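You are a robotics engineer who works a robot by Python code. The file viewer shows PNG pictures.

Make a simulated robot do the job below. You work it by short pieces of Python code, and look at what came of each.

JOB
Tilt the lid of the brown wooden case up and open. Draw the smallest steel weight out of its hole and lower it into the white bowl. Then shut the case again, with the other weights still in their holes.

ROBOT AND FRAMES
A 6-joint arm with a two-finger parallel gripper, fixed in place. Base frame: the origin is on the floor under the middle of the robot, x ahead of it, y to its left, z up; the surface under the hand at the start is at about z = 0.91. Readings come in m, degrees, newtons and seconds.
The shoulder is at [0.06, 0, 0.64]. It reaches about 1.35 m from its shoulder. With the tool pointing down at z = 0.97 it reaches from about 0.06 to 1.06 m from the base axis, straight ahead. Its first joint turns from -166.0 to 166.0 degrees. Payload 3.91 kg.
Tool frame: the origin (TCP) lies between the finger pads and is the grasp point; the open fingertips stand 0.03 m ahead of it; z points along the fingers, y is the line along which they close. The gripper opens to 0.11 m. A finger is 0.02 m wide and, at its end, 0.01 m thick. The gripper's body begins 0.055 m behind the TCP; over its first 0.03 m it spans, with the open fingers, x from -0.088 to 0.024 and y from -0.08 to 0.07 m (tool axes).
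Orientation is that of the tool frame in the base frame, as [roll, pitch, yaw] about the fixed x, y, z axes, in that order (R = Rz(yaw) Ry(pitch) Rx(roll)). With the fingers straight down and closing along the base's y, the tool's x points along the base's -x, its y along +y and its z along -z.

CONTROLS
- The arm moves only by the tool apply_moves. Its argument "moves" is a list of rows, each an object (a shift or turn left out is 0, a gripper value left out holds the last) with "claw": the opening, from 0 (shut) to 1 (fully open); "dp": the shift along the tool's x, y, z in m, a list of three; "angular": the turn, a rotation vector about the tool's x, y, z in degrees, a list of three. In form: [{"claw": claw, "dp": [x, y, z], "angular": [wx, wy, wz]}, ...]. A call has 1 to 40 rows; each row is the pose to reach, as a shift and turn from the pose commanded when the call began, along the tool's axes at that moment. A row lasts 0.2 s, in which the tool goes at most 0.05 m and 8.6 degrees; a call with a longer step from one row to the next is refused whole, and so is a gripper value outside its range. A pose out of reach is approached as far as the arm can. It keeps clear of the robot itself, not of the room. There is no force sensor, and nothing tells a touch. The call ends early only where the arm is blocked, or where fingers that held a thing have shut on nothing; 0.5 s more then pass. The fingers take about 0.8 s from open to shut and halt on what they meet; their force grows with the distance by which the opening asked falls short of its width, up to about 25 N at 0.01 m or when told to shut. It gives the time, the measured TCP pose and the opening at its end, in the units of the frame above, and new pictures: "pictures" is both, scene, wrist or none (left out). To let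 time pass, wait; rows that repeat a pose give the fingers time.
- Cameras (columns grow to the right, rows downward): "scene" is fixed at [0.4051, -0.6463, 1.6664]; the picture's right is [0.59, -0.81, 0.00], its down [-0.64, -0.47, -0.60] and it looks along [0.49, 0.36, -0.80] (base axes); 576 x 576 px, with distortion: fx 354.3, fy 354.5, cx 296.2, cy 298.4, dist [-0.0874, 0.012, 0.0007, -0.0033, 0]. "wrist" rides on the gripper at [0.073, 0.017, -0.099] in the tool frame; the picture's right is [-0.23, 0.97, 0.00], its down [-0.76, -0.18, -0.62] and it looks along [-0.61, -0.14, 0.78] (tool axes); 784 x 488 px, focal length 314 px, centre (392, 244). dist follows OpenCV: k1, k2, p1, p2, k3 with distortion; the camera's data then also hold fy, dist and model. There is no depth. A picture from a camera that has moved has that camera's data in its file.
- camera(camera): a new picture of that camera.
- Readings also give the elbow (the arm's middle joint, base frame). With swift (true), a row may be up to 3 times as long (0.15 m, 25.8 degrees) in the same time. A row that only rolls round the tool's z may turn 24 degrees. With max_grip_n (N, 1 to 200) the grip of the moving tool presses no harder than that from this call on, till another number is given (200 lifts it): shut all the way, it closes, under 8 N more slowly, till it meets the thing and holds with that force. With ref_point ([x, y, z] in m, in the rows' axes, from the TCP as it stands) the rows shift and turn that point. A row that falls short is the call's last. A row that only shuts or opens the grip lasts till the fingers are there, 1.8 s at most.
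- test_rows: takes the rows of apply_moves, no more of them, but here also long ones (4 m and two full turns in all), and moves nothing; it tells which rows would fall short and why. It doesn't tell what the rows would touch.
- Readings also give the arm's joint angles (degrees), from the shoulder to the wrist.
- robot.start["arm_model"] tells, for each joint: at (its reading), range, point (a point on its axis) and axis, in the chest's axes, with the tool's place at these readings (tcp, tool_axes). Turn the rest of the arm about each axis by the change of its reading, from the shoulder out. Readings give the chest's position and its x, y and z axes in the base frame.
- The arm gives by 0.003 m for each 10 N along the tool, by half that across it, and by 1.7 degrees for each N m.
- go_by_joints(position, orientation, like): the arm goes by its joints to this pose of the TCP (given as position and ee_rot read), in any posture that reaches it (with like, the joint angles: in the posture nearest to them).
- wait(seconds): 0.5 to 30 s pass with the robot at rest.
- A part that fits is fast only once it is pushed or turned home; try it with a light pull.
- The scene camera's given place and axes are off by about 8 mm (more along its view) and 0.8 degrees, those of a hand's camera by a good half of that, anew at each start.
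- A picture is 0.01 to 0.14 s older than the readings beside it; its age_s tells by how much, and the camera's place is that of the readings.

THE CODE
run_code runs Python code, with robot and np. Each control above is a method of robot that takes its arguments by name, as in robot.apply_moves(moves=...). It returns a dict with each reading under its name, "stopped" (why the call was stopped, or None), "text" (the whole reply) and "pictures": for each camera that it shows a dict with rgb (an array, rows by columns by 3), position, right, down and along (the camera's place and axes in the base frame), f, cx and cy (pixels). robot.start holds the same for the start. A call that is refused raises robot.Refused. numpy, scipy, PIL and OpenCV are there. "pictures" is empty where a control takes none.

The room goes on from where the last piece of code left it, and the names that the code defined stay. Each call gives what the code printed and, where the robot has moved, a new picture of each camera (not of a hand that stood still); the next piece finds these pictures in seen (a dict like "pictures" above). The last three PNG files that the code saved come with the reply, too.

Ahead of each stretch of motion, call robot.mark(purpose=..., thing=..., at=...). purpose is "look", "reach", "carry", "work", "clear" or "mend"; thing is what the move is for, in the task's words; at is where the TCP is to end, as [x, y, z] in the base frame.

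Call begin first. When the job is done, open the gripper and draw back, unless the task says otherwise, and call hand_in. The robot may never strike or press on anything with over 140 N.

Request:
begin()

```text
The code runs in /workdir/runs/start0.
time: 0.0
position: [0.4288, -0.5378, 1.2211]
ee_rot: [180.0, -0.1, -180.0]
finger_gap: 0.1103
joint angles: [55.7, 9.2, 0.0, 63.0, 0.0, 107.6, -55.6]
elbow: [0.1422, -0.116, 1.2197]
chest position: [0.0613, -0.002, 0.6388]
chest axes: [[1.0, 0.0004, -0.0025], [-0.0004, 1.0, 0.0022], [0.0025, -0.0022, 1.0]]
at 0 s; pictures: scene, wrist
```

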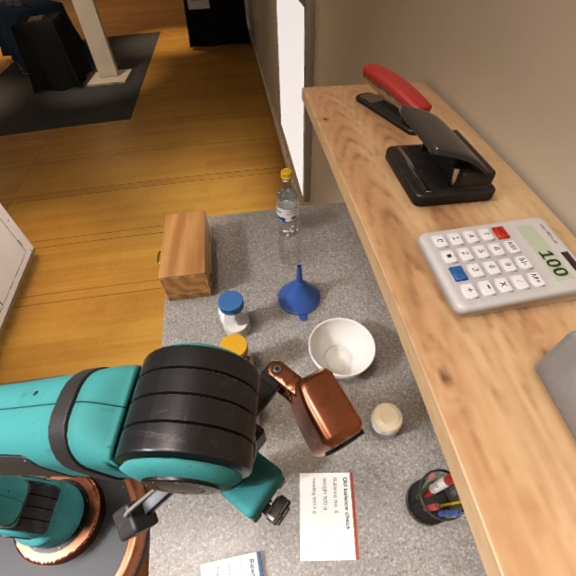

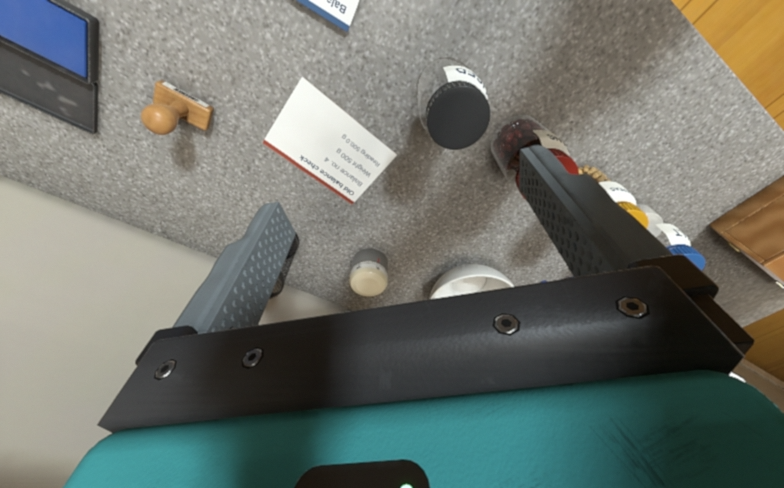

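```python
import cv2, json
from PIL import Image
from scipy.spatial.transform import Rotation as Rot
S=robot.start
print({k:(v if k not in('pictures','text') else '') for k,v in S.items()})
for c,p in S['pictures'].items():
    print(c,{k:v for k,v in p.items() if k!='rgb'})
def crop(p,box,sc,name):
    im=Image.fromarray(np.asarray(p['rgb']).astype(np.uint8)).crop(box)
    im=im.resize((int(im.width*sc),int(im.height*sc)),Image.BICUBIC); im.save(name)
sc=S['pictures']['scene']
crop(sc,(140,190,260,320),8,'a.png')
crop(sc,(130,150,430,450),3,'b.png')
crop(S['pictures']['wrist'],(584,120,784,340),4,'c.png')
```

```text
{'stopped': None, 'text': '', 'time': 0.0, 'position': [0.4288, -0.5378, 1.2211], 'ee_rot': [180.0, -0.1, -180.0], 'finger_gap': 0.1103, 'joint angles': [55.7, 9.2, 0.0, 63.0, 0.0, 107.6, -55.6], 'elbow': [0.1422, -0.116, 1.2197], 'chest position': [0.0613, -0.002, 0.6388], 'chest axes': [[1.0, 0.0004, -0.0025], [-0.0004, 1.0, 0.0022], [0.0025, -0.0022, 1.0]], 'pictures': '', 'arm_model': {'at': [55.66, 9.17, 0.0, 63.04, -0.05, 107.6, -55.65], 'range': [[-164.0, 164.0], [-84.0, 118.0], [0.0, 0.0], [2.0, 147.0], [-164.0, 164.0], [-115.0, 115.0], [-172.0, 172.0]], 'point': [[-0.0012, 0.0011, -0.1493], [-0.0016, 0.0014, 0.0007], [0.014, -0.0216, 0.1763], [0.076, -0.113, 0.579], [0.1619, -0.2388, 0.677], [0.3614, -0.5311, 0.7918], [0.3617, -0.5315, 0.7218]], 'axis': [[0.0025, -0.0022, -1.0], [0.8257, 0.5641, 0.0008], [0.0, 0.0, 0.0], [0.8257, 0.5641, 0.0008], [0.5363, -0.7856, 0.3086], [0.8259, 0.5638, 0.0], [0.0036, -0.0054, -1.0]], 'slides': [False, False, False, False, False, False, False], 'tcp': [0.3622, -0.5322, 0.5868], 'tool_axes': [[-1.0, 0.0005, -0.0036], [0.0005, 1.0, -0.0054], [0.0036, -0.0054, -1.0]]}}
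scene {'position': array([ 0.4051, -0.6463,  1.6664]), 'right': array([ 0.5923, -0.8057,  0.    ]), 'down': array([-0.6419, -0.4719, -0.6044]), 'along': array([ 0.487 ,  0.358 , -0.7967]), 'f': 354.3, 'cx': 296.2, 'cy': 298.4, 'fy': 354.5, 'dist': array([-0.0874,  0.012 ,  0.0007, -0.0033,  0.    ]), 'model': 'radial', 'age_s': 0.078}
wrist {'position': array([ 0.355 , -0.5205,  1.3186]), 'right': array([ 2.285e-01,  9.735e-01, -8.000e-04]), 'down': array([ 0.7621, -0.1784,  0.6224]), 'along': array([ 0.6058, -0.1428, -0.7827]), 'f': 313.5, 'cx': 392.0, 'cy': 244.0, 'age_s': 0.015}
at 0 s; pictures: a.png, b.png, c.png
```

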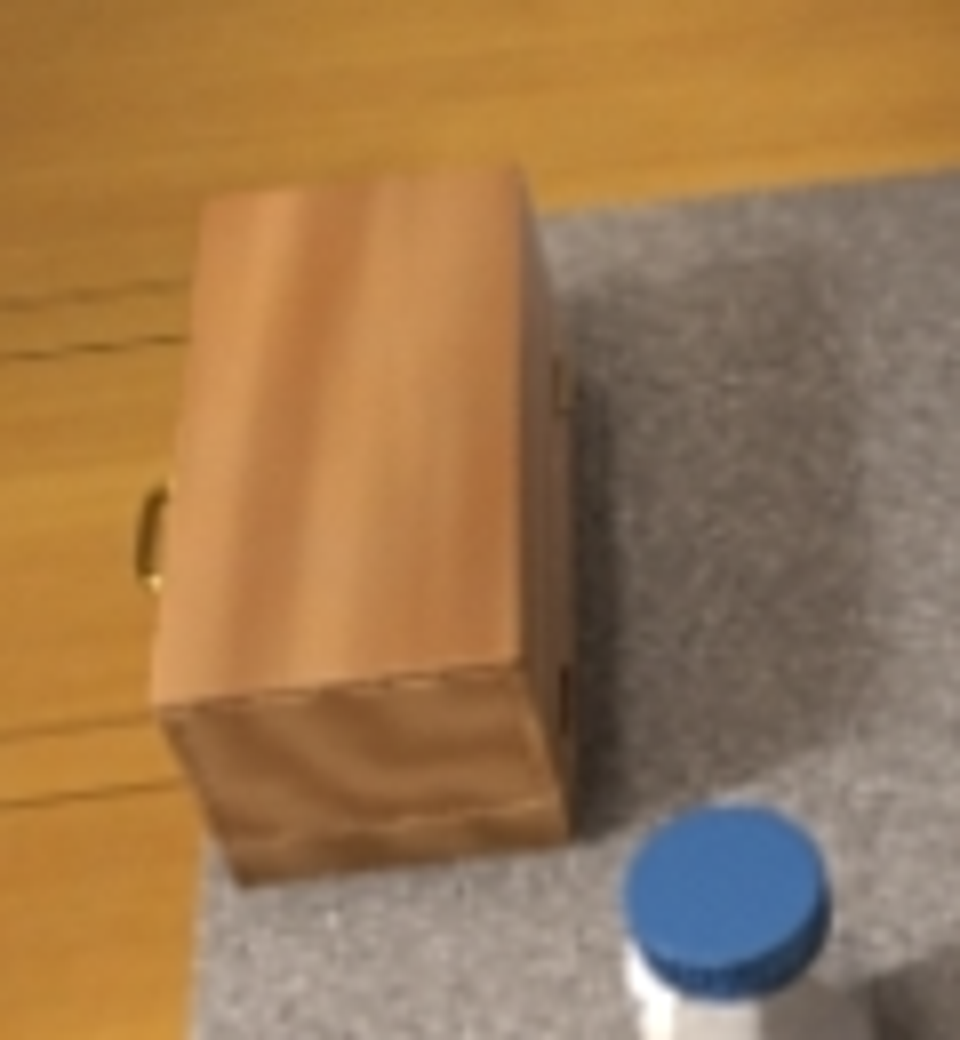

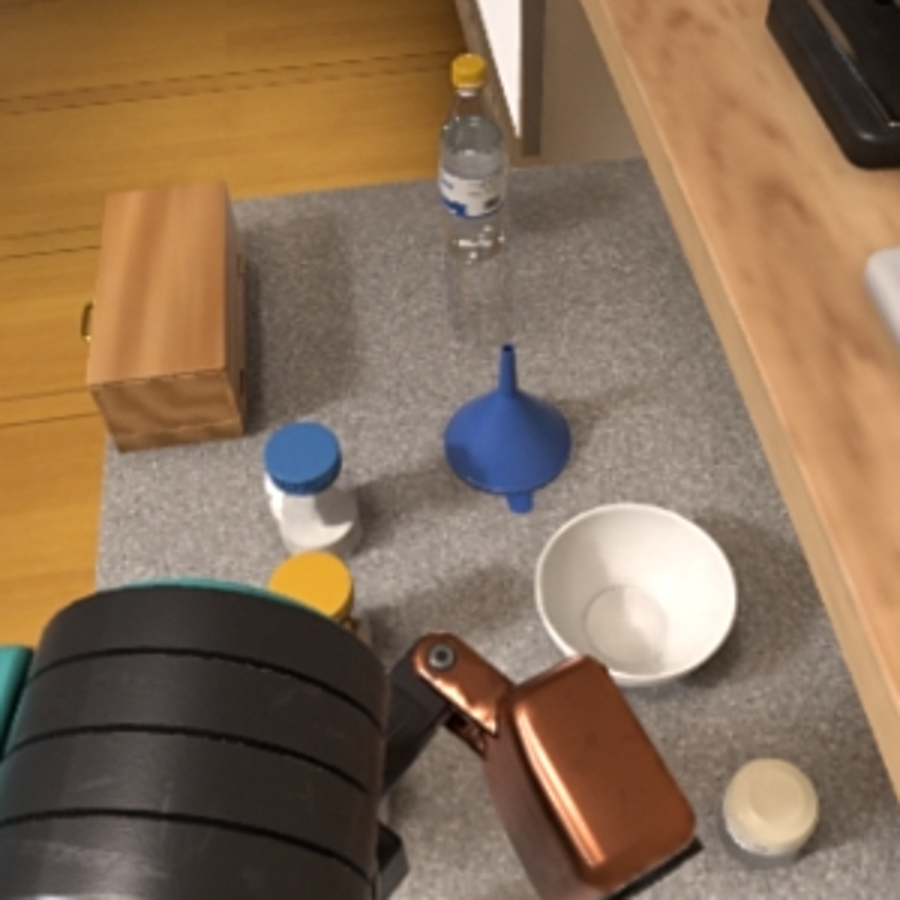

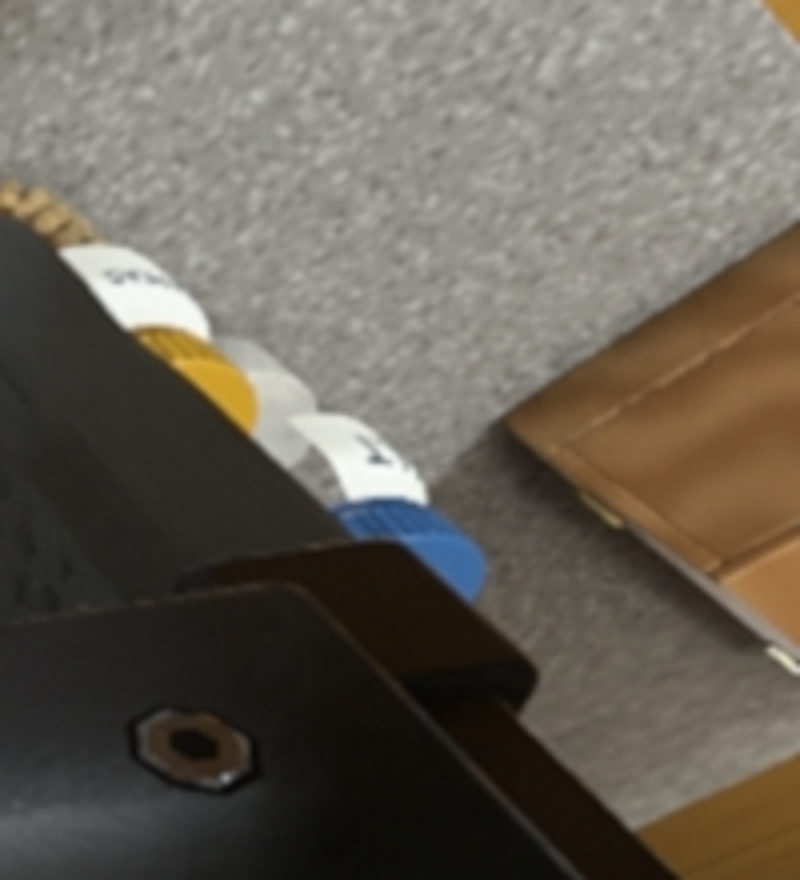

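```python
np.set_printoptions(precision=4,suppress=True,linewidth=150)
def Kof(p): return np.array([[p['f'],0,p['cx']],[0,p.get('fy',p['f']),p['cy']],[0,0,1.]])
def Rof(p): return np.array([p['right'],p['down'],p['along']],float).T
def ray(p,u,v):
    d=np.array(p.get('dist',np.zeros(5)),float)
    xy=cv2.undistortPoints(np.array([[[u,v]]],float),Kof(p),d).ravel()
    r=Rof(p)@np.array([xy[0],xy[1],1]); return np.array(p['position'],float),r/np.linalg.norm(r)
def onz(p,u,v,z):
    o,r=ray(p,u,v); return o+r*(z-o[2])/r[2]
def proj(p,X):
    X=np.atleast_2d(np.array(X,float)); c=(X-p['position'])@Rof(p)
    d=np.array(p.get('dist',np.zeros(5)),float)
    return cv2.projectPoints(c,np.zeros(3),np.zeros(3),Kof(p),d)[0].reshape(-1,2)
def tri(obs):
    A=np.zeros((3,3));b=np.zeros(3);rs=[]
    for p,u,v in obs:
        o,r=ray(p,u,v);M=np.eye(3)-np.outer(r,r);A+=M;b+=M@o;rs.append((o,M))
    X=np.linalg.solve(A,b); return X,[round(float(np.linalg.norm(M@(X-o))),4) for o,M in rs]
w0=S['pictures']['wrist']
A=lambda x,y:(140+x/8-.5,190+y/8-.5)
C=lambda x,y:(584+x/4-.5,120+y/4-.5)
print('bottom back near',tri([(sc,*A(570,843)),(w0,*C(503,420))]))
print('top back near',tri([(sc,*A(521,660)),(w0,*C(718,581))]))
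for n,q in dict(bfn=(240,887),bbn=(570,843)).items(): print(n,onz(sc,*A(*q),0.91))
for z in (0.99,1.0,1.01,1.02):
  print(z)
  for n,q in dict(tfn=(157,707),tbn=(521,660),tff=(206,202),tbf=(520,165),h1=(150,495),h2=(142,575)).items(): print(n,onz(sc,*A(*q),z))
print('bowl',onz(sc,342,347,0.97),onz(sc,338,357,0.915))
print('counter',[onz(sc,*q,.91) for q in [(164,300),(150,560),(210,216),(345,203)]])
for z in (1.2,1.3,1.35,1.4):print('shelf',z,[onz(sc,*q,z) for q in [(303,89),(430,83),(495,575)]])
print('salt',tri([(sc,231,302),(w0,*C(425,565))]), 'funnel',onz(sc,299,297,.91),'bottle',onz(sc,288,228,.91))
```

```text
bottom back near (array([ 0.73  , -0.1215,  0.9291]), [0.0047, 0.0047])
top back near (array([ 0.7332, -0.12  ,  1.0161]), [0.0049, 0.0049])
bfn [ 0.6604 -0.0358  0.91  ]
bbn [ 0.7401 -0.1129  0.91  ]
0.99
tfn [ 0.6657 -0.024   0.99  ]
tbn [ 0.7484 -0.1041  0.99  ]
tff [0.8399 0.1555 0.99  ]
tbf [0.9234 0.0745 0.99  ]
h1 [0.7267 0.052  0.99  ]
h2 [0.7007 0.025  0.99  ]
1.0
tfn [ 0.6618 -0.0332  1.    ]
tbn [ 0.7433 -0.1121  1.    ]
tff [0.8335 0.1437 1.    ]
tbf [0.9157 0.0639 1.    ]
h1 [0.7219 0.0417 1.    ]
h2 [0.6963 0.0151 1.    ]
1.01
tfn [ 0.658  -0.0424  1.01  ]
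tbn [ 0.7383 -0.1201  1.01  ]
tff [0.827  0.1318 1.01  ]
tbf [0.908  0.0532 1.01  ]
h1 [0.7172 0.0313 1.01  ]
h2 [0.6919 0.0052 1.01  ]
1.02
tfn [ 0.6541 -0.0516  1.02  ]
tbn [ 0.7332 -0.1281  1.02  ]
tff [0.8206 0.12   1.02  ]
tbf [0.9004 0.0426 1.02  ]
h1 [0.7124 0.021  1.02  ]
h2 [ 0.6875 -0.0047  1.02  ]
bowl [ 0.7815 -0.4972  0.97  ] [ 0.7827 -0.4921  0.915 ]
counter [array([ 0.6523, -0.0227,  0.91  ]), array([ 0.2421, -0.4442,  0.91  ]), array([0.9738, 0.123 , 0.91  ]), array([ 1.2948, -0.1991,  0.91  ])]
shelf 1.2 [array([1.377 , 0.0396, 1.2   ]), array([ 1.6946, -0.2618,  1.2   ]), array([ 0.5138, -0.8388,  1.2   ])]
shelf 1.3 [array([ 1.1686, -0.1075,  1.3   ]), array([ 1.4181, -0.3442,  1.3   ]), array([ 0.4905, -0.7975,  1.3   ])]
shelf 1.35 [array([ 1.0644, -0.181 ,  1.35  ]), array([ 1.2799, -0.3854,  1.35  ]), array([ 0.4789, -0.7769,  1.35  ])]
shelf 1.4 [array([ 0.9602, -0.2545,  1.4   ]), array([ 1.1417, -0.4267,  1.4   ]), array([ 0.4672, -0.7562,  1.4   ])]
salt (array([ 0.6986, -0.2301,  1.0219]), [0.0134, 0.0134]) funnel [ 0.8757 -0.3097  0.91  ] bottle [ 1.0777 -0.1198  0.91  ]
at 0 s; pictures: none, as the robot has not moved
```

```python
def Rm(rot): return Rot.from_euler('xyz',rot,degrees=True).as_matrix()
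P0=np.array(S['position']);R0=Rm(S['ee_rot'])
im=np.ascontiguousarray(cv2.resize(np.asarray(sc['rgb']).astype(np.uint8),None,fx=3,fy=3,interpolation=cv2.INTER_CUBIC))
def dot(im,p,X,s,col,t=''):
    u,v=(proj(p,X)[0]+.5)*s; cv2.circle(im,(int(u),int(v)),4,col,-1); cv2.putText(im,t,(int(u)+5,int(v)),0,.6,col,2)
for t,q in dict(tcp=(0,0,0),cam=(.073,.017,-.099),b1=(-.088,-.08,-.055),b2=(-.088,.07,-.055),b3=(.024,-.08,-.055),b4=(.024,.07,-.055),w=(0,0,-.205)).items():
    dot(im,sc,P0+R0@np.array(q),3,(255,255,0),t)
Image.fromarray(im[900:,:1300]).save('a.png')
AM=S['arm_model'];CP=np.array(S['chest position']);CA=np.array(S['chest axes']).T
def fk(q,all=False):
    T=np.eye(4);pts=[]
    for i in range(7):
        ax=np.array(AM['axis'][i]);pt=np.array(AM['point'][i])
        pts.append(CP+CA@(T[:3,:3]@pt+T[:3,3]))
        if np.linalg.norm(ax)<.5: continue
        R=Rot.from_rotvec(ax/np.linalg.norm(ax)*np.radians(q[i]-AM['at'][i])).as_matrix()
        M=np.eye(4);M[:3,:3]=R;M[:3,3]=pt-R@pt;T=T@M
    p=CP+CA@(T[:3,:3]@np.array(AM['tcp'])+T[:3,3]);R=CA@T[:3,:3]@np.array(AM['tool_axes']).T
    return (p,R,pts) if all else (p,R)
from scipy.optimize import least_squares
def ik(p,R,q0):
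    idx=[0,1,3,4,5,6]
    def f(x):
        q=np.zeros(7);q[idx]=x;pp,RR=fk(q)
        return np.r_[(pp-p)*3,Rot.from_matrix(RR@R.T).as_rotvec()]
    r=least_squares(f,np.array(q0,float)[idx]);q=np.zeros(7);q[idx]=r.x;return q,np.linalg.norm(r.fun)
print(fk(S['joint angles']))
```

```text
(array([ 0.4251, -0.5358,  1.2235]), array([[-1.    ,  0.0014,  0.0019],
       [ 0.0014,  1.    , -0.0029],
       [-0.0019, -0.0029, -1.    ]]))
at 0 s; pictures: a.png
```

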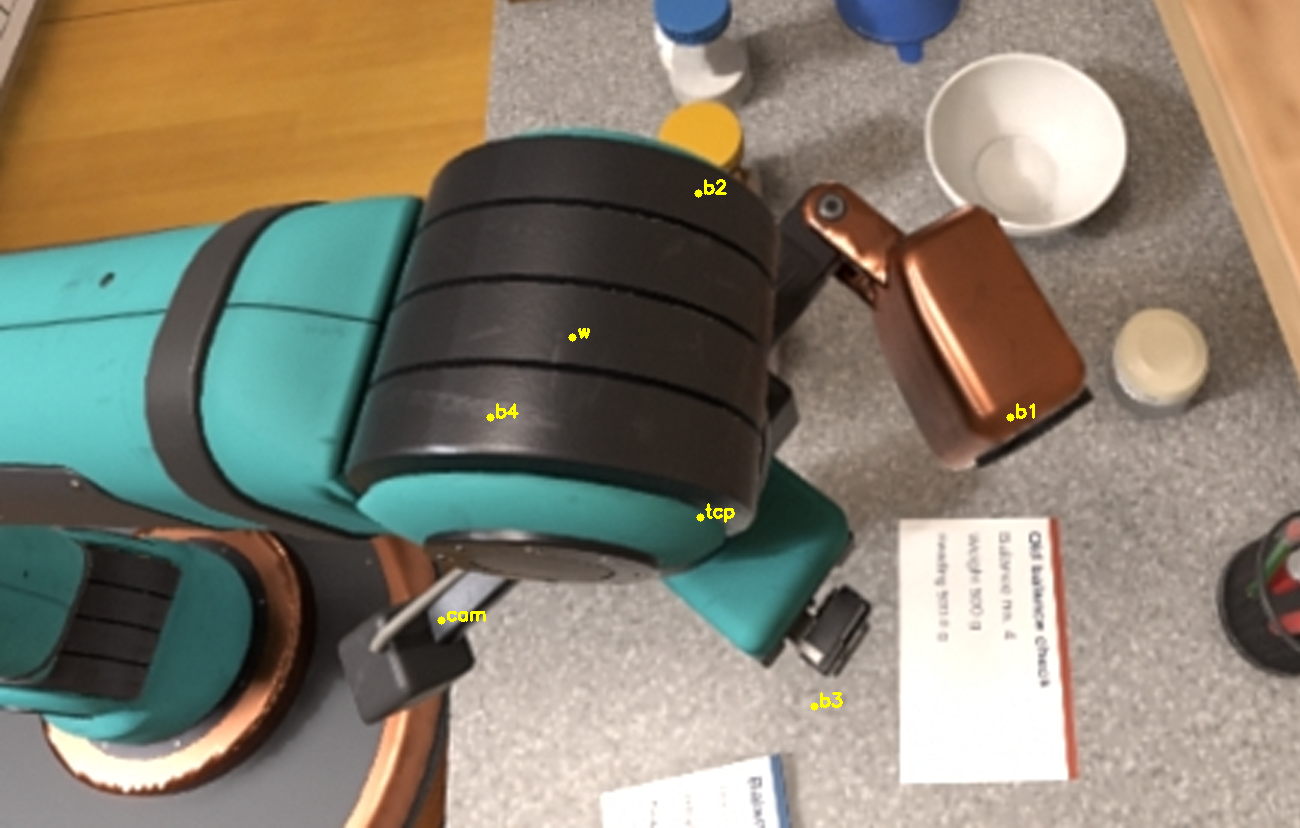

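```python
from scipy.spatial.transform import Slerp
Z=np.array([0,0,1.])
a=np.array([.70,.714,0]);a/=np.linalg.norm(a);n=np.cross(Z,a)
def Rp(phi):
    f=np.radians(phi);z=-n*np.cos(f)-Z*np.sin(f);y=a.copy();x=np.cross(y,z);return np.array([x,y,z]).T
print(n,Rp(90))
Hg=np.array([.825,-.028,.94]);H=np.array([.71,.03,.98])
H=Hg+n*.14+Z*.04
q=S['joint angles']
for ph0 in (5,20,35):
  for th in (0,25,50,75,100,110):
    Rr=Rot.from_rotvec(a*np.radians(th)).as_matrix()
    p=Hg+Rr@(H-Hg);q,e=ik(p,Rp(ph0+th),q);print(ph0,th,p,q.round(0),round(e,4))
```

```text
[-0.7141  0.7001  0.    ] [[-0.7141  0.7001  0.    ]
 [ 0.7001  0.7141 -0.    ]
 [-0.      0.     -1.    ]]
5 0 [0.725 0.07  0.98 ] [-22.   2.   0. 118.  83. -67. -60.] 0.0
5 25 [0.7465 0.049  1.0354] [-17.  -0.   0. 105. 116. -58. -91.] 0.0
5 50 [0.7826 0.0135 1.073 ] [  -9.    5.    0.   88.  150.  -67. -120.] 0.0
5 75 [ 0.8267 -0.0297  1.0856] [   0.   15.    0.   70.  173.  -87. -136.] 0.0
5 100 [ 0.8705 -0.0726  1.0709] [   7.   28.    0.   53.  190. -111. -140.] 0.0
5 110 [ 0.886  -0.0878  1.0579] [   9.   34.    0.   46.  196. -120. -139.] 0.0
20 0 [0.725 0.07  0.98 ] [-21.   0.   0. 114. 100. -60. -73.] 0.0
20 25 [0.7465 0.049  1.0354] [ -14.    1.    0.   99.  136.  -61. -106.] 0.0
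20 50 [0.7826 0.0135 1.073 ] [  -5.    8.    0.   82.  164.  -77. -128.] 0.0
20 75 [ 0.8267 -0.0297  1.0856] [   3.   20.    0.   64.  183. -100. -138.] 0.0
20 100 [ 0.8705 -0.0726  1.0709] [   9.   33.    0.   47.  200. -123. -137.] 0.0
20 110 [ 0.886  -0.0878  1.0579] [  11.   39.    0.   41.  208. -132. -134.] 0.0
35 0 [0.725 0.07  0.98 ] [-19.  -0.   0. 109. 120. -58. -88.] 0.0
35 25 [0.7465 0.049  1.0354] [ -11.    3.    0.   94.  154.  -68. -118.] 0.0
35 50 [0.7826 0.0135 1.073 ] [  -2.   12.    0.   76.  176.  -89. -133.] 0.0
35 75 [ 0.8267 -0.0297  1.0856] [   5.   24.    0.   59.  193. -113. -137.] 0.0
35 100 [ 0.8705 -0.0726  1.0709] [  11.   38.    0.   43.  213. -134. -130.] 0.0
35 110 [ 0.886  -0.0878  1.0579] [  12.   43.    0.   39.  224. -141. -124.] 0.0
at 0 s; pictures: none, as the robot has not moved
```

```python
cmd={'p':P0.copy(),'R':Rm([180,0,180]),'c':1.0}
cmd['R']=R0.copy()
last=S; log=[]
def mkrows(poses):
    rows=[]
    for p,R,c in poses:
        r={'dp':(cmd['R'].T@(p-cmd['p'])).tolist(),'angular':np.degrees(Rot.from_matrix(cmd['R'].T@R).as_rotvec()).tolist()}
        if c is not None:r['claw']=float(np.clip(c,0,1))
        rows.append(r)
    return rows
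def run(poses,**kw):
    global last
    r=robot.apply_moves(moves=mkrows(poses),**kw);last=r
    cmd['p'],cmd['R']=poses[-1][0].copy(),poses[-1][1].copy()
    if poses[-1][2] is not None:cmd['c']=poses[-1][2]
    e=np.degrees(Rot.from_matrix(Rm(r['ee_rot'])@cmd['R'].T).as_rotvec())
    print('t',r['time'],'pos',r['position'],'err',np.array(r['position'])-cmd['p'],'rot err',e.round(2),'gap',r['finger_gap'],'q',r['joint angles'],'stopped',r['stopped'])
    if r['stopped']:print(r['text'])
    return r
def path(p1,R1=None,c1=None,via=(),v=.04,w=7.5,frm=None,N=None):
    p0,Ra,c0=frm if frm else (cmd['p'],cmd['R'],cmd['c'])
    if c0 is None:c0=cmd['c']
    R1=Ra if R1 is None else R1
    cp=[np.array(x,float) for x in [p0,*via,p1]]
    def bez(t):
        q=cp
        while len(q)>1:q=[q[i]*(1-t)+q[i+1]*t for i in range(len(q)-1)]
        return q[0]
    ts=np.linspace(0,1,200);pts=np.array([bez(t) for t in ts]);L=np.r_[0,np.cumsum(np.linalg.norm(np.diff(pts,axis=0),axis=1))]
    ang=np.degrees(Rot.from_matrix(Ra.T@R1).magnitude())
    N=N or int(max(1,np.ceil(L[-1]/v),np.ceil(ang/w)))
    sl=Slerp([0,1],Rot.from_matrix([Ra,R1]));out=[]
    for i in range(1,N+1):
        s=i/N;t=np.interp(s*L[-1],L,ts) if L[-1]>1e-9 else s
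        out.append((bez(t),sl(s).as_matrix(),None if c1 is None else c0+(c1-c0)*s))
    return out
def test(poses): print(robot.test_rows(moves=mkrows(poses))['text'])
H=np.array([.715,.035,.985])
W1=H+n*.06+Z*.10
ps=path(W1,Rp(65),.7,via=[(.52,-.15,1.22)],v=.045)
test(ps)
robot.mark(purpose='reach',thing='lid of the brown wooden case',at=W1.tolist())
r=run(ps)
```

```text
every row is in reach
t 4.5 pos [0.6723, 0.0764, 1.0853] err [ 0.0001 -0.0006  0.0003] rot err [-0.2   0.06 -0.05] gap 0.0771 q [-14.1, -2.9, 0.0, 93.7, -21.9, 76.5, 61.4] stopped None
at 5 s; pictures: scene, wrist
```

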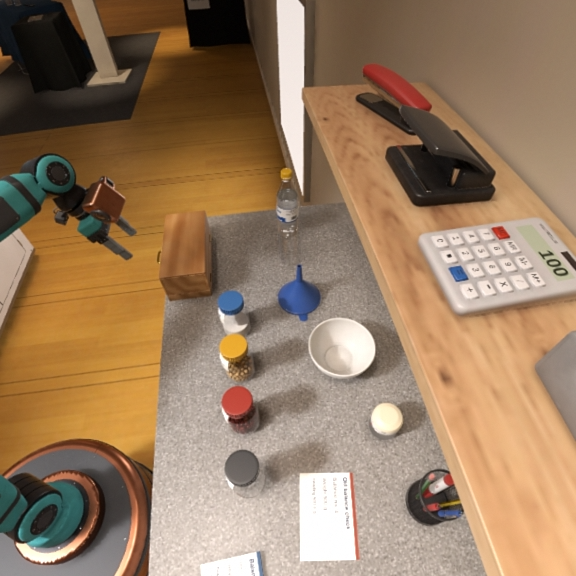

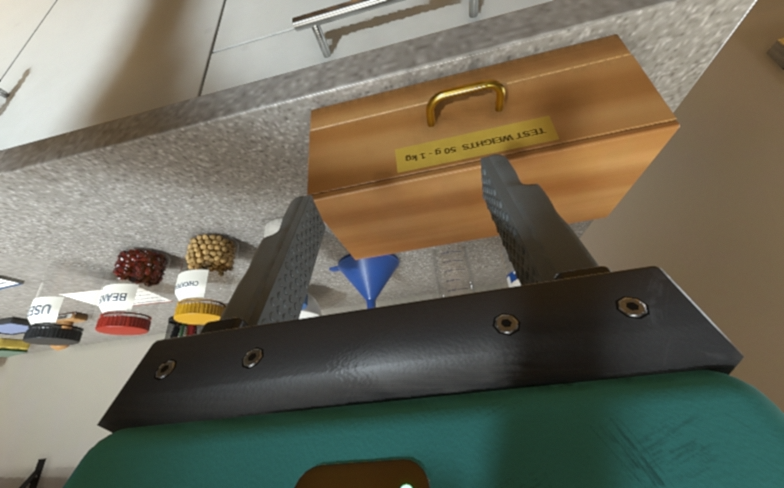

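```python
w1=seen['wrist'];s1=seen['scene']
crop(w1,(290,20,700,270),3.5,'a.png')
crop(w1,(410,60,530,140),10,'b.png')
crop(s1,(200,160,340,340),6,'c.png')
```

```text
at 5 s; pictures: a.png, b.png, c.png
```

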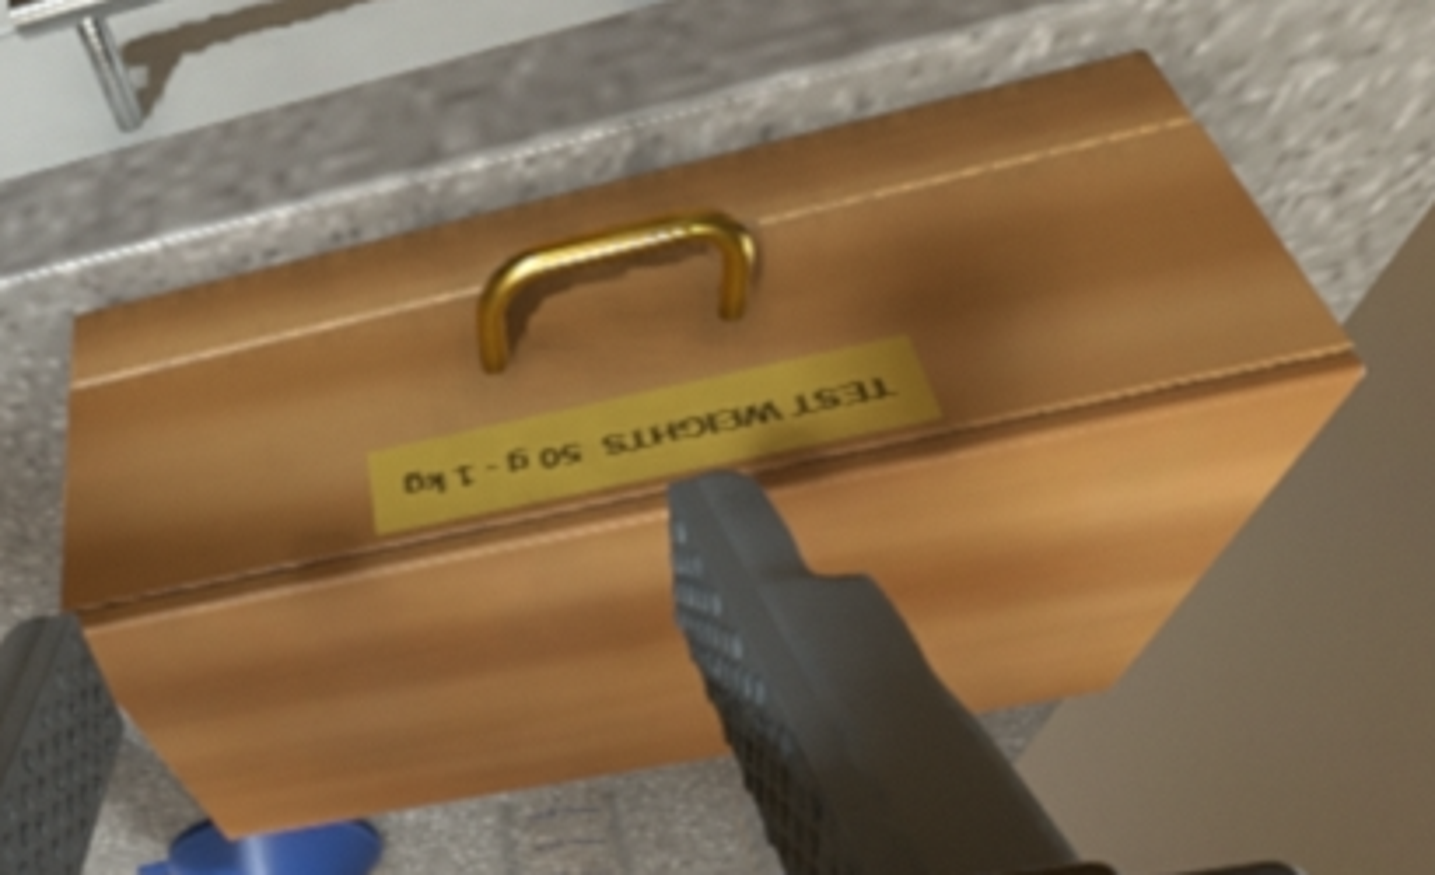

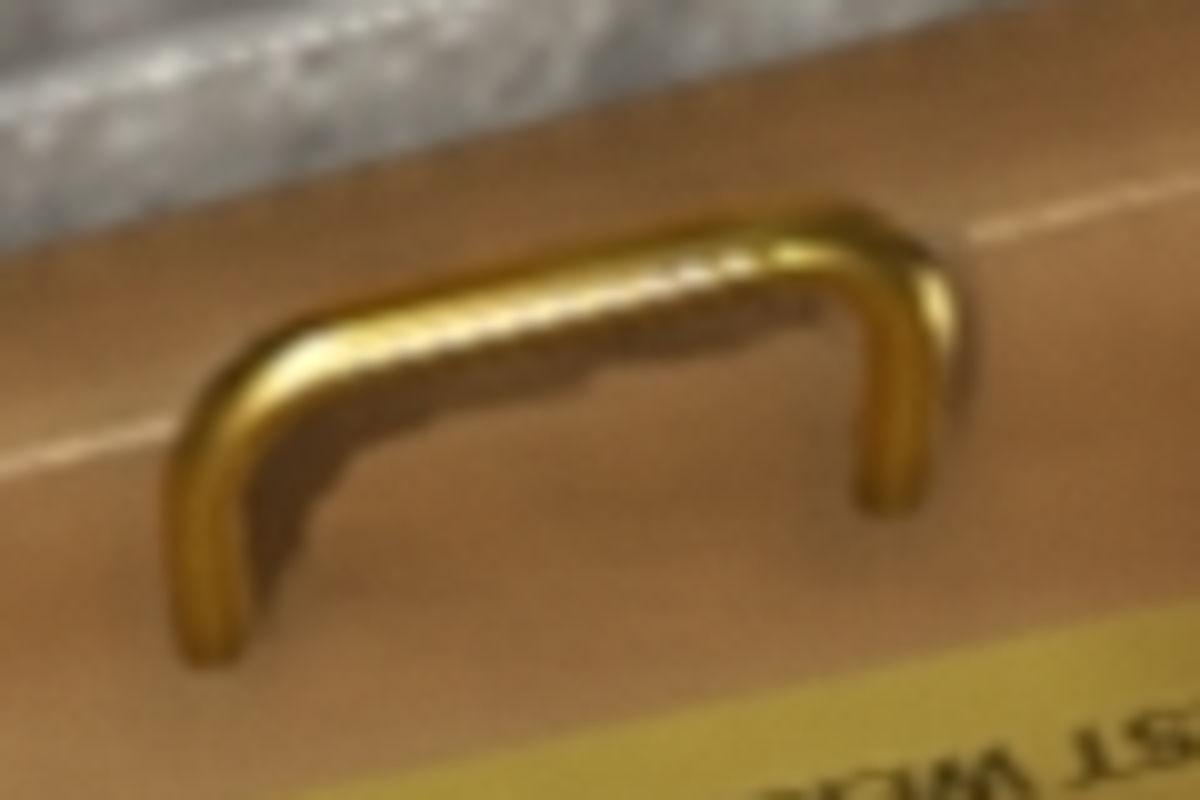

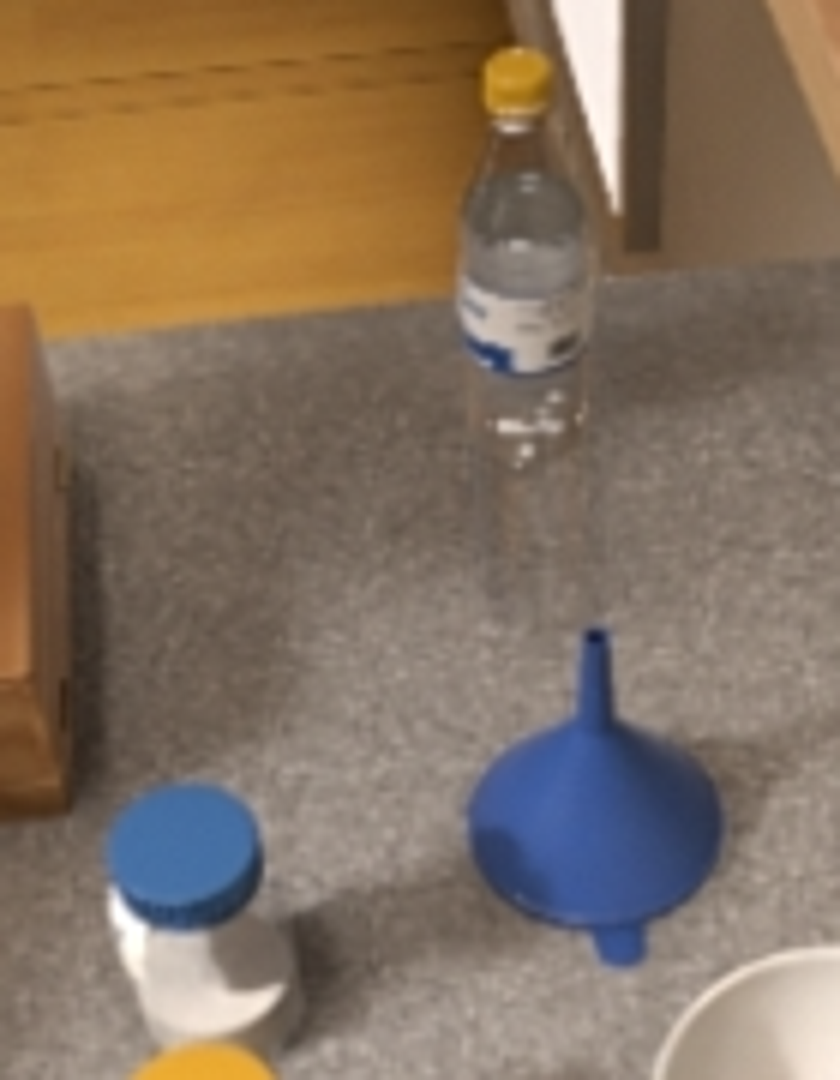

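```python
B=lambda x,y:(290+x/3.5-.5,20+y/3.5-.5)
Bh=lambda x,y:(410+x/10-.5,60+y/10-.5)
def adj(p,d):
    R=Rof(p);q=dict(p);q['position']=np.array(p['position'])+R@d[:3]
    R2=R@Rot.from_rotvec(d[3:]).as_matrix();q['right'],q['down'],q['along']=R2.T;return q
# corners: (side along a, front=1/back=0, level)
obs=[(sc,'s',(-1,1,'b'),A(240,887)),(sc,'s',(-1,0,'b'),A(570,843)),(sc,'s',(-1,1,'t'),A(155,707)),(sc,'s',(-1,0,'t'),A(521,660)),(sc,'s',(1,1,'t'),A(206,202)),(sc,'s',(1,0,'t'),A(520,165)),
(w0,'w',(-1,0,'b'),C(503,420)),(w0,'w',(-1,0,'t'),C(718,581)),
(w1,'w',(-1,1,'b'),B(76,316)),(w1,'w',(1,1,'b'),B(1143,49)),(w1,'w',(-1,1,'s'),B(72,389)),(w1,'w',(1,1,'s'),B(1191,119)),(w1,'w',(1,1,'t'),B(1366,366)),(w1,'w',(1,0,'t'),B(1114,687)),(w1,'w',(-1,0,'t'),B(226,839)),
(w1,'w',('h',-1),Bh(212,640)),(w1,'w',('h',1),Bh(888,490)),(sc,'s',('o',0),A(147,535)),(w1,'w',('o',0),Bh(555,298))]
def cframe(x):
    a_=np.array([np.cos(x[2]),np.sin(x[2]),0]);return np.array([x[0],x[1],0]),a_,np.cross(Z,a_)
def cpt(x,k):
    o,a_,n_=cframe(x)
    if k[0]=='h':return o+a_*k[1]*x[8]/2+n_*x[4]+Z*x[9]
    if k[0]=='o':return o+n_*(x[4]+x[10])+Z*x[9]
    return o+a_*k[0]*x[3]/2+n_*k[1]*x[4]+Z*x[{'b':5,'s':6,'t':7}[k[2]]]
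def res(x):
    r=[]
    for p,t,k,uv in obs:
        r+=list((proj(adj(p,x[11:17] if t=='s' else x[17:23]),cpt(x,k))[0]-uv)/.7)
    r+=list(x[11:14]/.006)+list(x[14:17]/np.radians(.6))+list(x[17:20]/.003)+list(x[20:23]/np.radians(.35))+[(x[5]-.91)/.005]
    return np.array(r)
x0=np.r_[.825,-.028,np.radians(45),.24,.11,.91,.94,1.005,.05,.96,.025,np.zeros(12)]
f=least_squares(res,x0);X=f.x;print(X[:11],np.degrees(X[2]),X[11:17],X[17:]);print(f.fun.round(1))
print(np.sqrt(np.diag(np.linalg.inv(f.jac.T@f.jac)))[:11])
```

```text
[ 0.835  -0.0154  0.7896  0.2477  0.1128  0.9097  0.934   1.0052  0.05    0.9579  0.0237] 45.2422356248488 [-0.0036 -0.0036  0.0004  0.0056  0.0012  0.0047] [-0.0031  0.0002 -0.0009 -0.0029 -0.0044 -0.0002]
[-0.1  0.2  0.4  0.5 -0.3 -0.6 -1.2 -0.2  0.4 -0.3 -0.6  0.  -1.4 -0.1  1.1  0.7 -0.9  0.5  0.3  0.4 -0.3 -0.4  0.5  0.  -0.2 -0.3 -1.  -0.6  1.1
 -0.1  0.7  0.6  0.5 -0.1  1.3  0.4 -0.9 -0.4 -0.6 -0.6  0.1  0.5  0.1  0.4 -1.   0.1 -0.3 -0.5 -0.7 -0.  -0.1]
[0.0023 0.0029 0.0041 0.0014 0.0009 0.0028 0.0028 0.0026 0.0008 0.0027 0.0007]
at 5 s; pictures: none, as the robot has not moved
```

```python
O,a,n=cframe(X)
def Rq(phi):
    f=np.radians(phi);z=-n*np.cos(f)-Z*np.sin(f);x=-a;return np.array([x,np.cross(z,x),z]).T
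bar=cpt(X,('o',0));Hg=O-n*.001+Z*X[6]
def box(x,y,z,k=5): return np.array([[i,j,l] for i in np.linspace(*x,k) for j in np.linspace(*y,k) for l in np.linspace(*z,k)])
def hand(c):
    g=c*.055
    return np.vstack([box((-.01,.01),(g,g+.01),(.015,.03)),box((-.01,.01),(-g-.01,-g),(.015,.03)),box((-.012,.012),(g,g+.02),(-.055,.015)),box((-.012,.012),(-g-.02,-g),(-.055,.015)),
      box((-.03,.024),(-.08,.07),(-.135,-.055),8),box((-.10,-.03),(-.08,0),(-.16,-.055),7),box((.06,.115),(-.005,.045),(-.135,-.085))])
def dbox(P,lo,hi): return np.linalg.norm(np.maximum(0,np.maximum(np.array(lo)-P,P-np.array(hi))),axis=1).min()
def cl(P): return (np.atleast_2d(P)-O)@np.array([a,n,Z]).T
def clear(ps):
    for p,R,c in ps:
        P=cl(p+hand(cmd['c'] if c is None else c)@R.T)
        print(cl(p)[0],'case',round(dbox(P,(-.124,0,.91),(.124,.113,1.005)),3),'counter',round(dbox(P,(-2,-.5,0),(.2,.14,.91)),3))
Rg=Rq(20);G=bar-Rg[:,2]*.018;W2=G-Rg[:,2]*.035
q=last['joint angles']
for th in (0,25,50,75,100):
    Rr=Rot.from_rotvec(a*np.radians(th)).as_matrix();R=Rq(20+th*.68)
    p=Hg+Rr@(bar-Hg)-R[:,2]*.018;q,e=ik(p,R,q);print(th,p,q.round(0),round(e,4))
ps=path(W2,Rg,.24,via=[W2-Rg[:,2]*.02+Z*.03],w=8.2);clear(ps);test(ps)
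```

```text
0 [0.7261 0.0926 0.9641] [-23.   2.   0. 114. -80.  62.  19.] 0.0
25 [0.7442 0.0747 1.0246] [-19.   1.   0. 103. -55.  61.  -5.] 0.0
50 [0.7785 0.0407 1.0693] [-11.   5.   0.  89. -32.  67. -26.] 0.0
75 [ 0.8227 -0.0031  1.09  ] [ -4.  12.   0.  74. -14.  80. -41.] 0.0
100 [ 0.8689 -0.049   1.0832] [  3.  22.   0.  60.  -1.  96. -48.] 0.0
[-0.0436  0.1834  1.0767] case 0.069 counter 0.138
[-0.0381  0.1859  1.0684] case 0.065 counter 0.128
[-0.0328  0.1881  1.0599] case 0.062 counter 0.118
[-0.0276  0.1902  1.0512] case 0.058 counter 0.109
[-0.0226  0.1919  1.0424] case 0.055 counter 0.101
[-0.0179  0.1932  1.0333] case 0.051 counter 0.093
[-0.0134  0.1941  1.0241] case 0.048 counter 0.085
[-0.0093  0.1944  1.0147] case 0.044 counter 0.077
[-0.0056  0.194   1.0051] case 0.042 counter 0.069
[-0.0027  0.1927  0.9953] case 0.04 counter 0.06
[-0.0007  0.1902  0.9855] case 0.039 counter 0.052
[-0.      0.1863  0.9761] case 0.037 counter 0.043
every row is in reach
at 5 s; pictures: scene, wrist
```

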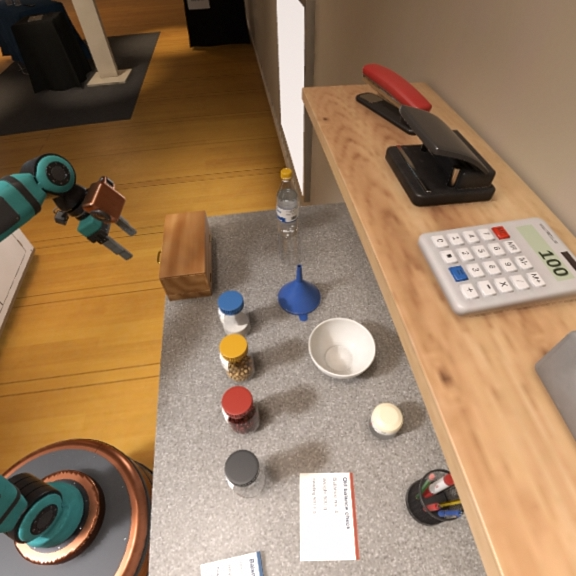

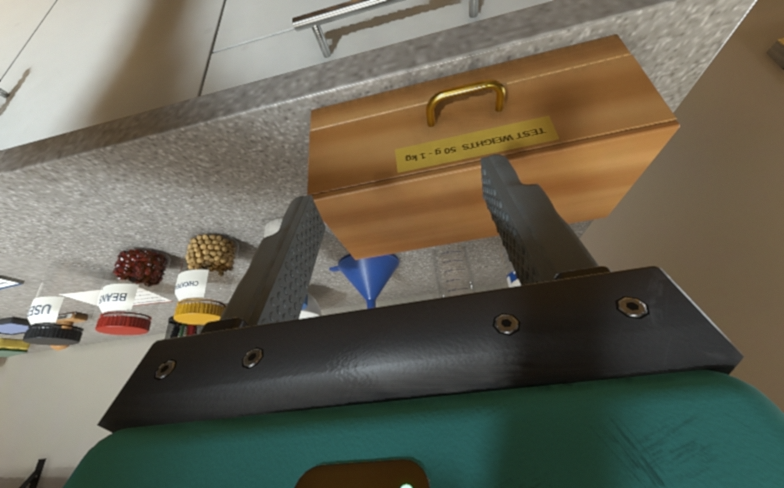

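```python
robot.mark(purpose='reach',thing='lid of the brown wooden case',at=W2.tolist())
r=run(ps,pictures='both');w2=r['pictures']['wrist'];s2=r['pictures']['scene']
crop(w2,(300,60,520,260),5,'a.png');crop(s2,(60,190,240,320),6,'b.png')
print(proj(adj(w2,X[17:]),[bar,cpt(X,('h',-1)),cpt(X,('h',1))]))
```

```text
t 7.5 pos [0.7027, 0.1162, 0.9771] err [-0.0001  0.0004  0.001 ] rot err [-0.35  0.21 -0.14] gap 0.0262 q [-26.6, -0.1, 0.0, 114.6, -78.4, 65.6, 18.5] stopped None
[[399.0518 176.4106]
 [374.478  119.7217]
 [394.5802 197.9998]]
at 7 s; pictures: scene, wrist, a.png, b.png
```

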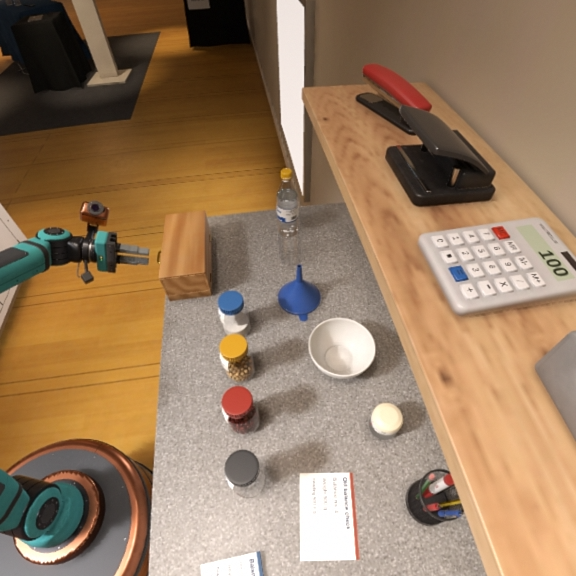

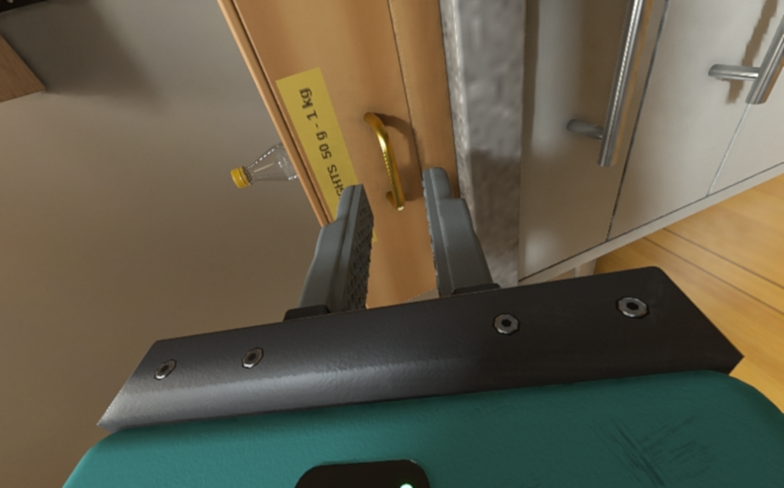

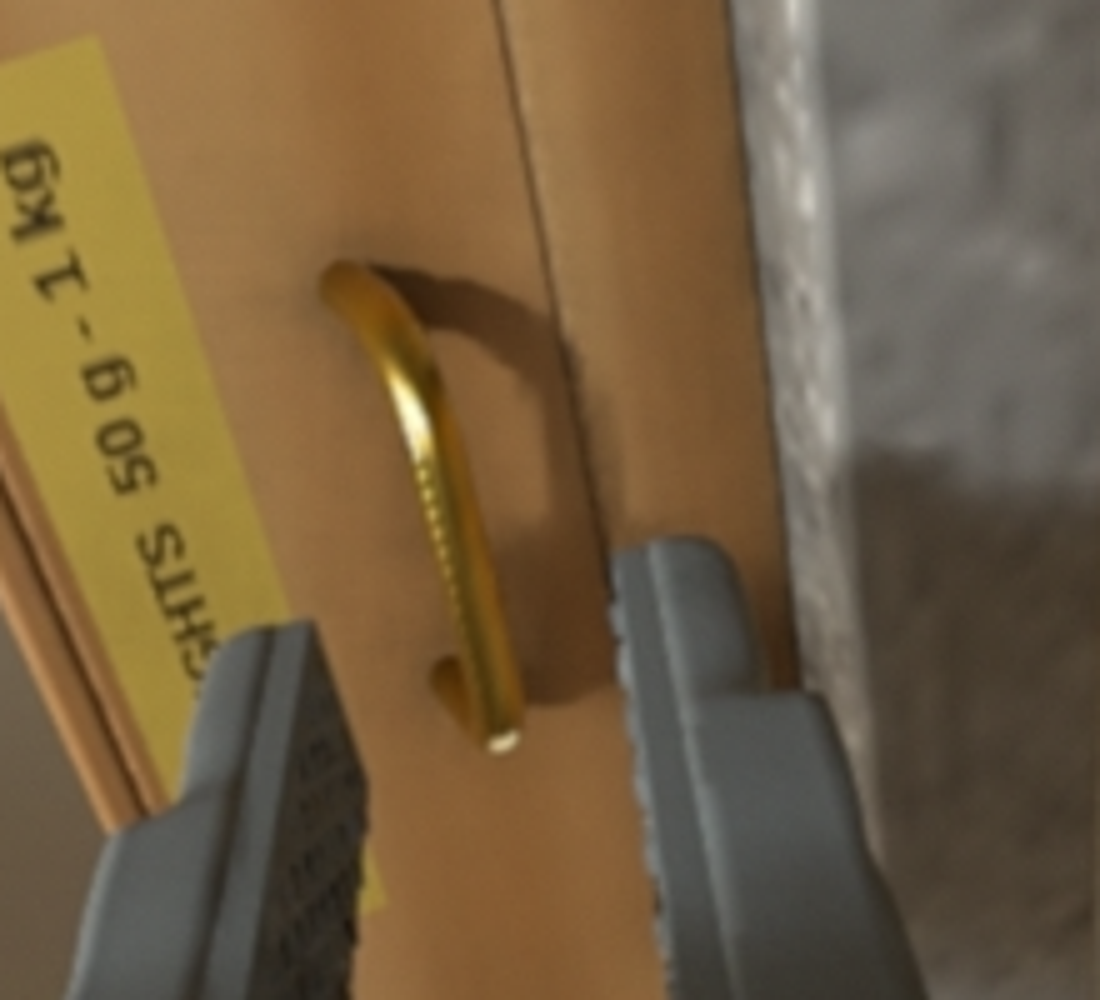

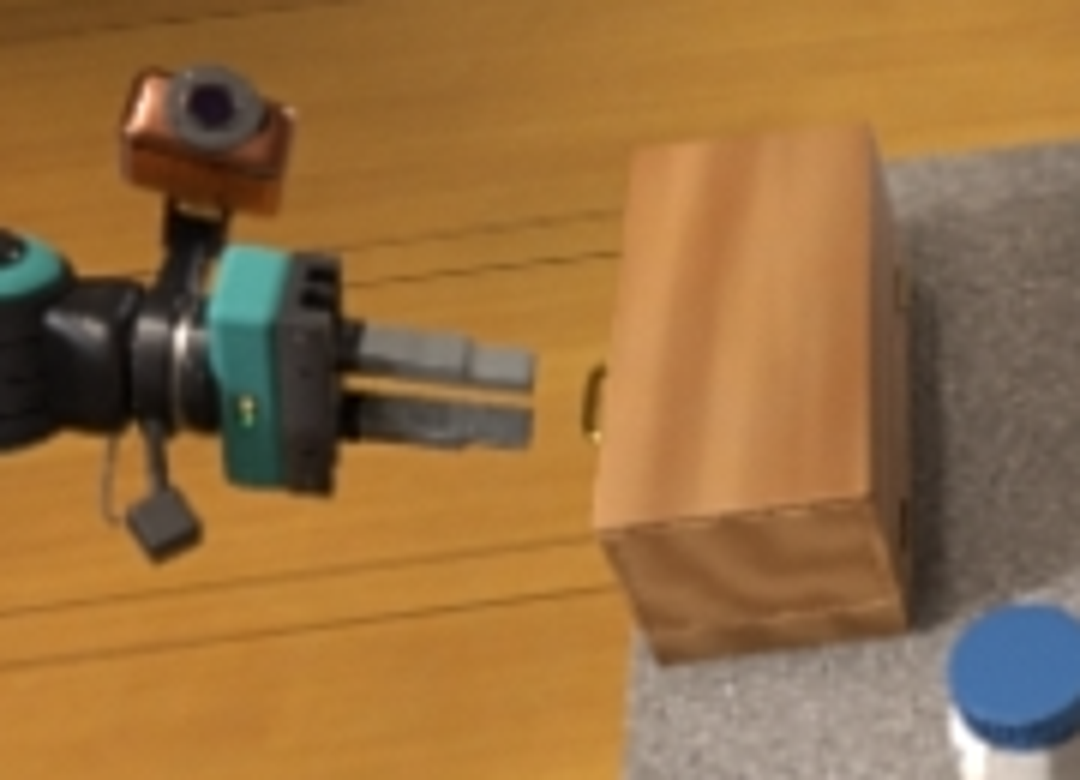

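```python
D=lambda x,y:(300+x/5-.5,60+y/5-.5)
obs+=[(w2,'w',('h',-1),D(347,287)),(w2,'w',('h',1),D(449,677))]
r2=last
def toolpose(p):
    # tool pose from a wrist picture's camera pose
    R=Rof(p)@Rc.T;return np.array(p['position'])-R@tc,R
Rt=Rm(r2['ee_rot']);Rc=Rt.T@Rof(w2);tc=Rt.T@(w2['position']-np.array(r2['position']));print(tc)
fobs=[(w2,-.0131,D(313,620)),(w2,.0131,D(614,552)),(w1,-.0385,B(77,614)),(w1,.0385,B(670,483)),(w0,-.0551,(277,201)),(w0,.0551,(520.5,150))]
lab=[((w1,B(367,452)),(w2,D(97,35))),((w1,B(908,336)),(w2,D(386,905))),((w1,B(377,536)),(w2,(276,80)))]
def linres(p,P1,P2,uv):
    u=proj(p,[P1,P2]);d=u[1]-u[0];d/=np.linalg.norm(d);e=np.array(uv)-u[0];return d[0]*e[1]-d[1]*e[0]
def res2(x):
    r=list(res(x));o,a_,n_=cframe(x)
    for p,y,uv in fobs:
        t,R=toolpose(p);r+=list((proj(adj(p,x[17:23]),t+R@np.array([x[23],y,x[24]]))[0]-uv)/1.)
    r+=[(x[23]-.008)/.002,(x[24]-.03)/.002]
    for i,l in enumerate(lab):
        P=o+a_*x[25+2*i]+n_*x[4]+Z*x[26+2*i]
        for p,uv in l:r+=list((proj(adj(p,x[17:23]),P)[0]-uv)/.7)
    q=adj(w2,x[17:23]);F=o+n_*x[4]
    for uv in (D(497,0),D(600,520)):r.append(linres(q,F+Z*x[6],F+Z*x[6]+a_*.05,uv)/.7)
    for uv in (D(727,0),D(792,600)):r.append(linres(q,F+Z*x[5],F+Z*x[5]+a_*.05,uv)/.7)
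    b=cpt(x,('o',0));r.append(linres(q,b,b+a_*.01,D(468,570))/.7)
    return np.array(r)
f=least_squares(res2,np.r_[X,.008,.03,-.05,.98,.05,.98,-.05,1.]);X2=f.x;print(X2[:11],np.degrees(X2[2]),X2[11:17],X2[17:23],X2[23:]);print(f.fun.round(1))
print(np.sqrt(np.diag(np.linalg.inv(f.jac.T@f.jac)))[:11]);print(cl(cpt(X2,('o',0))),cl(bar))
```

```text
[ 0.0743  0.0187 -0.0983]
[ 0.8351 -0.0155  0.7917  0.2461  0.1126  0.9128  0.9376  1.0079  0.0494  0.9608  0.0235] 45.3638069463542 [-0.0037 -0.0053  0.0016  0.0066  0.0009  0.0035] [-0.0034  0.0019 -0.0004 -0.0047 -0.0012  0.    ] [ 0.0113  0.027  -0.0543  0.9778  0.0545  0.9778 -0.0543  0.9993]
[-0.2  0.1  0.5  0.3 -0.3 -0.7 -1.1 -0.4  0.3 -0.1 -0.6  0.2 -1.2 -0.4  1.2  0.3 -1.2  0.3  0.1 -0.1 -0.5  0.2  0.9  0.4 -0.2 -0.2 -1.5 -0.5  1.3
  0.1  0.9  0.5  0.3 -0.1  1.3  0.5 -0.9 -0.3 -0.2  0.1  0.3  0.5 -0.6 -0.9  0.3  0.6  0.1  0.3 -1.1  0.6 -0.1 -0.8 -0.2  0.   0.6  1.4 -0.5 -1.3
  0.9 -0.9 -0.8 -1.   0.8  0.5  0.2 -0.3 -0.2  1.6 -1.5  1.3  1.1  0.4 -0.8 -0.7 -0.2 -0.   0.8  1.4 -0.7 -0.5 -0.7  1.1 -0.7 -0.1 -0.2  0.1]
[0.0006 0.0008 0.0025 0.0009 0.0008 0.0005 0.0005 0.0006 0.0005 0.0005 0.0006]
[[-0.0003  0.1359  0.9608]] [[-0.      0.1364  0.9579]]
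at 7 s; pictures: none, as the robot has not moved
```

```python
X=X2.copy();O,a,n=cframe(X);bar=cpt(X,('o',0));Hg=O-n*.001+Z*X[6]
TB=.016
Rg=Rq(20);G=bar-Rg[:,2]*TB-Z*.0007
robot.mark(purpose='reach',thing='lid of the brown wooden case',at=G.tolist())
r=run(path(G,Rg,None,N=3)+[(G,Rg,0.)],max_grip_n=8,pictures='both');w3=r['pictures']['wrist']
crop(w3,(300,60,520,260),5,'a.png');crop(r['pictures']['scene'],(60,190,240,320),6,'b.png')
```

```text
t 10.4 pos [0.728, 0.0907, 0.9666] err [0.0004 0.     0.001 ] rot err [-0.21 -0.07 -0.06] gap 0.0061 q [-23.3, 1.3, 0.0, 114.2, -80.2, 62.5, 19.2] stopped None
at 10 s; pictures: scene, wrist, a.png, b.png
```

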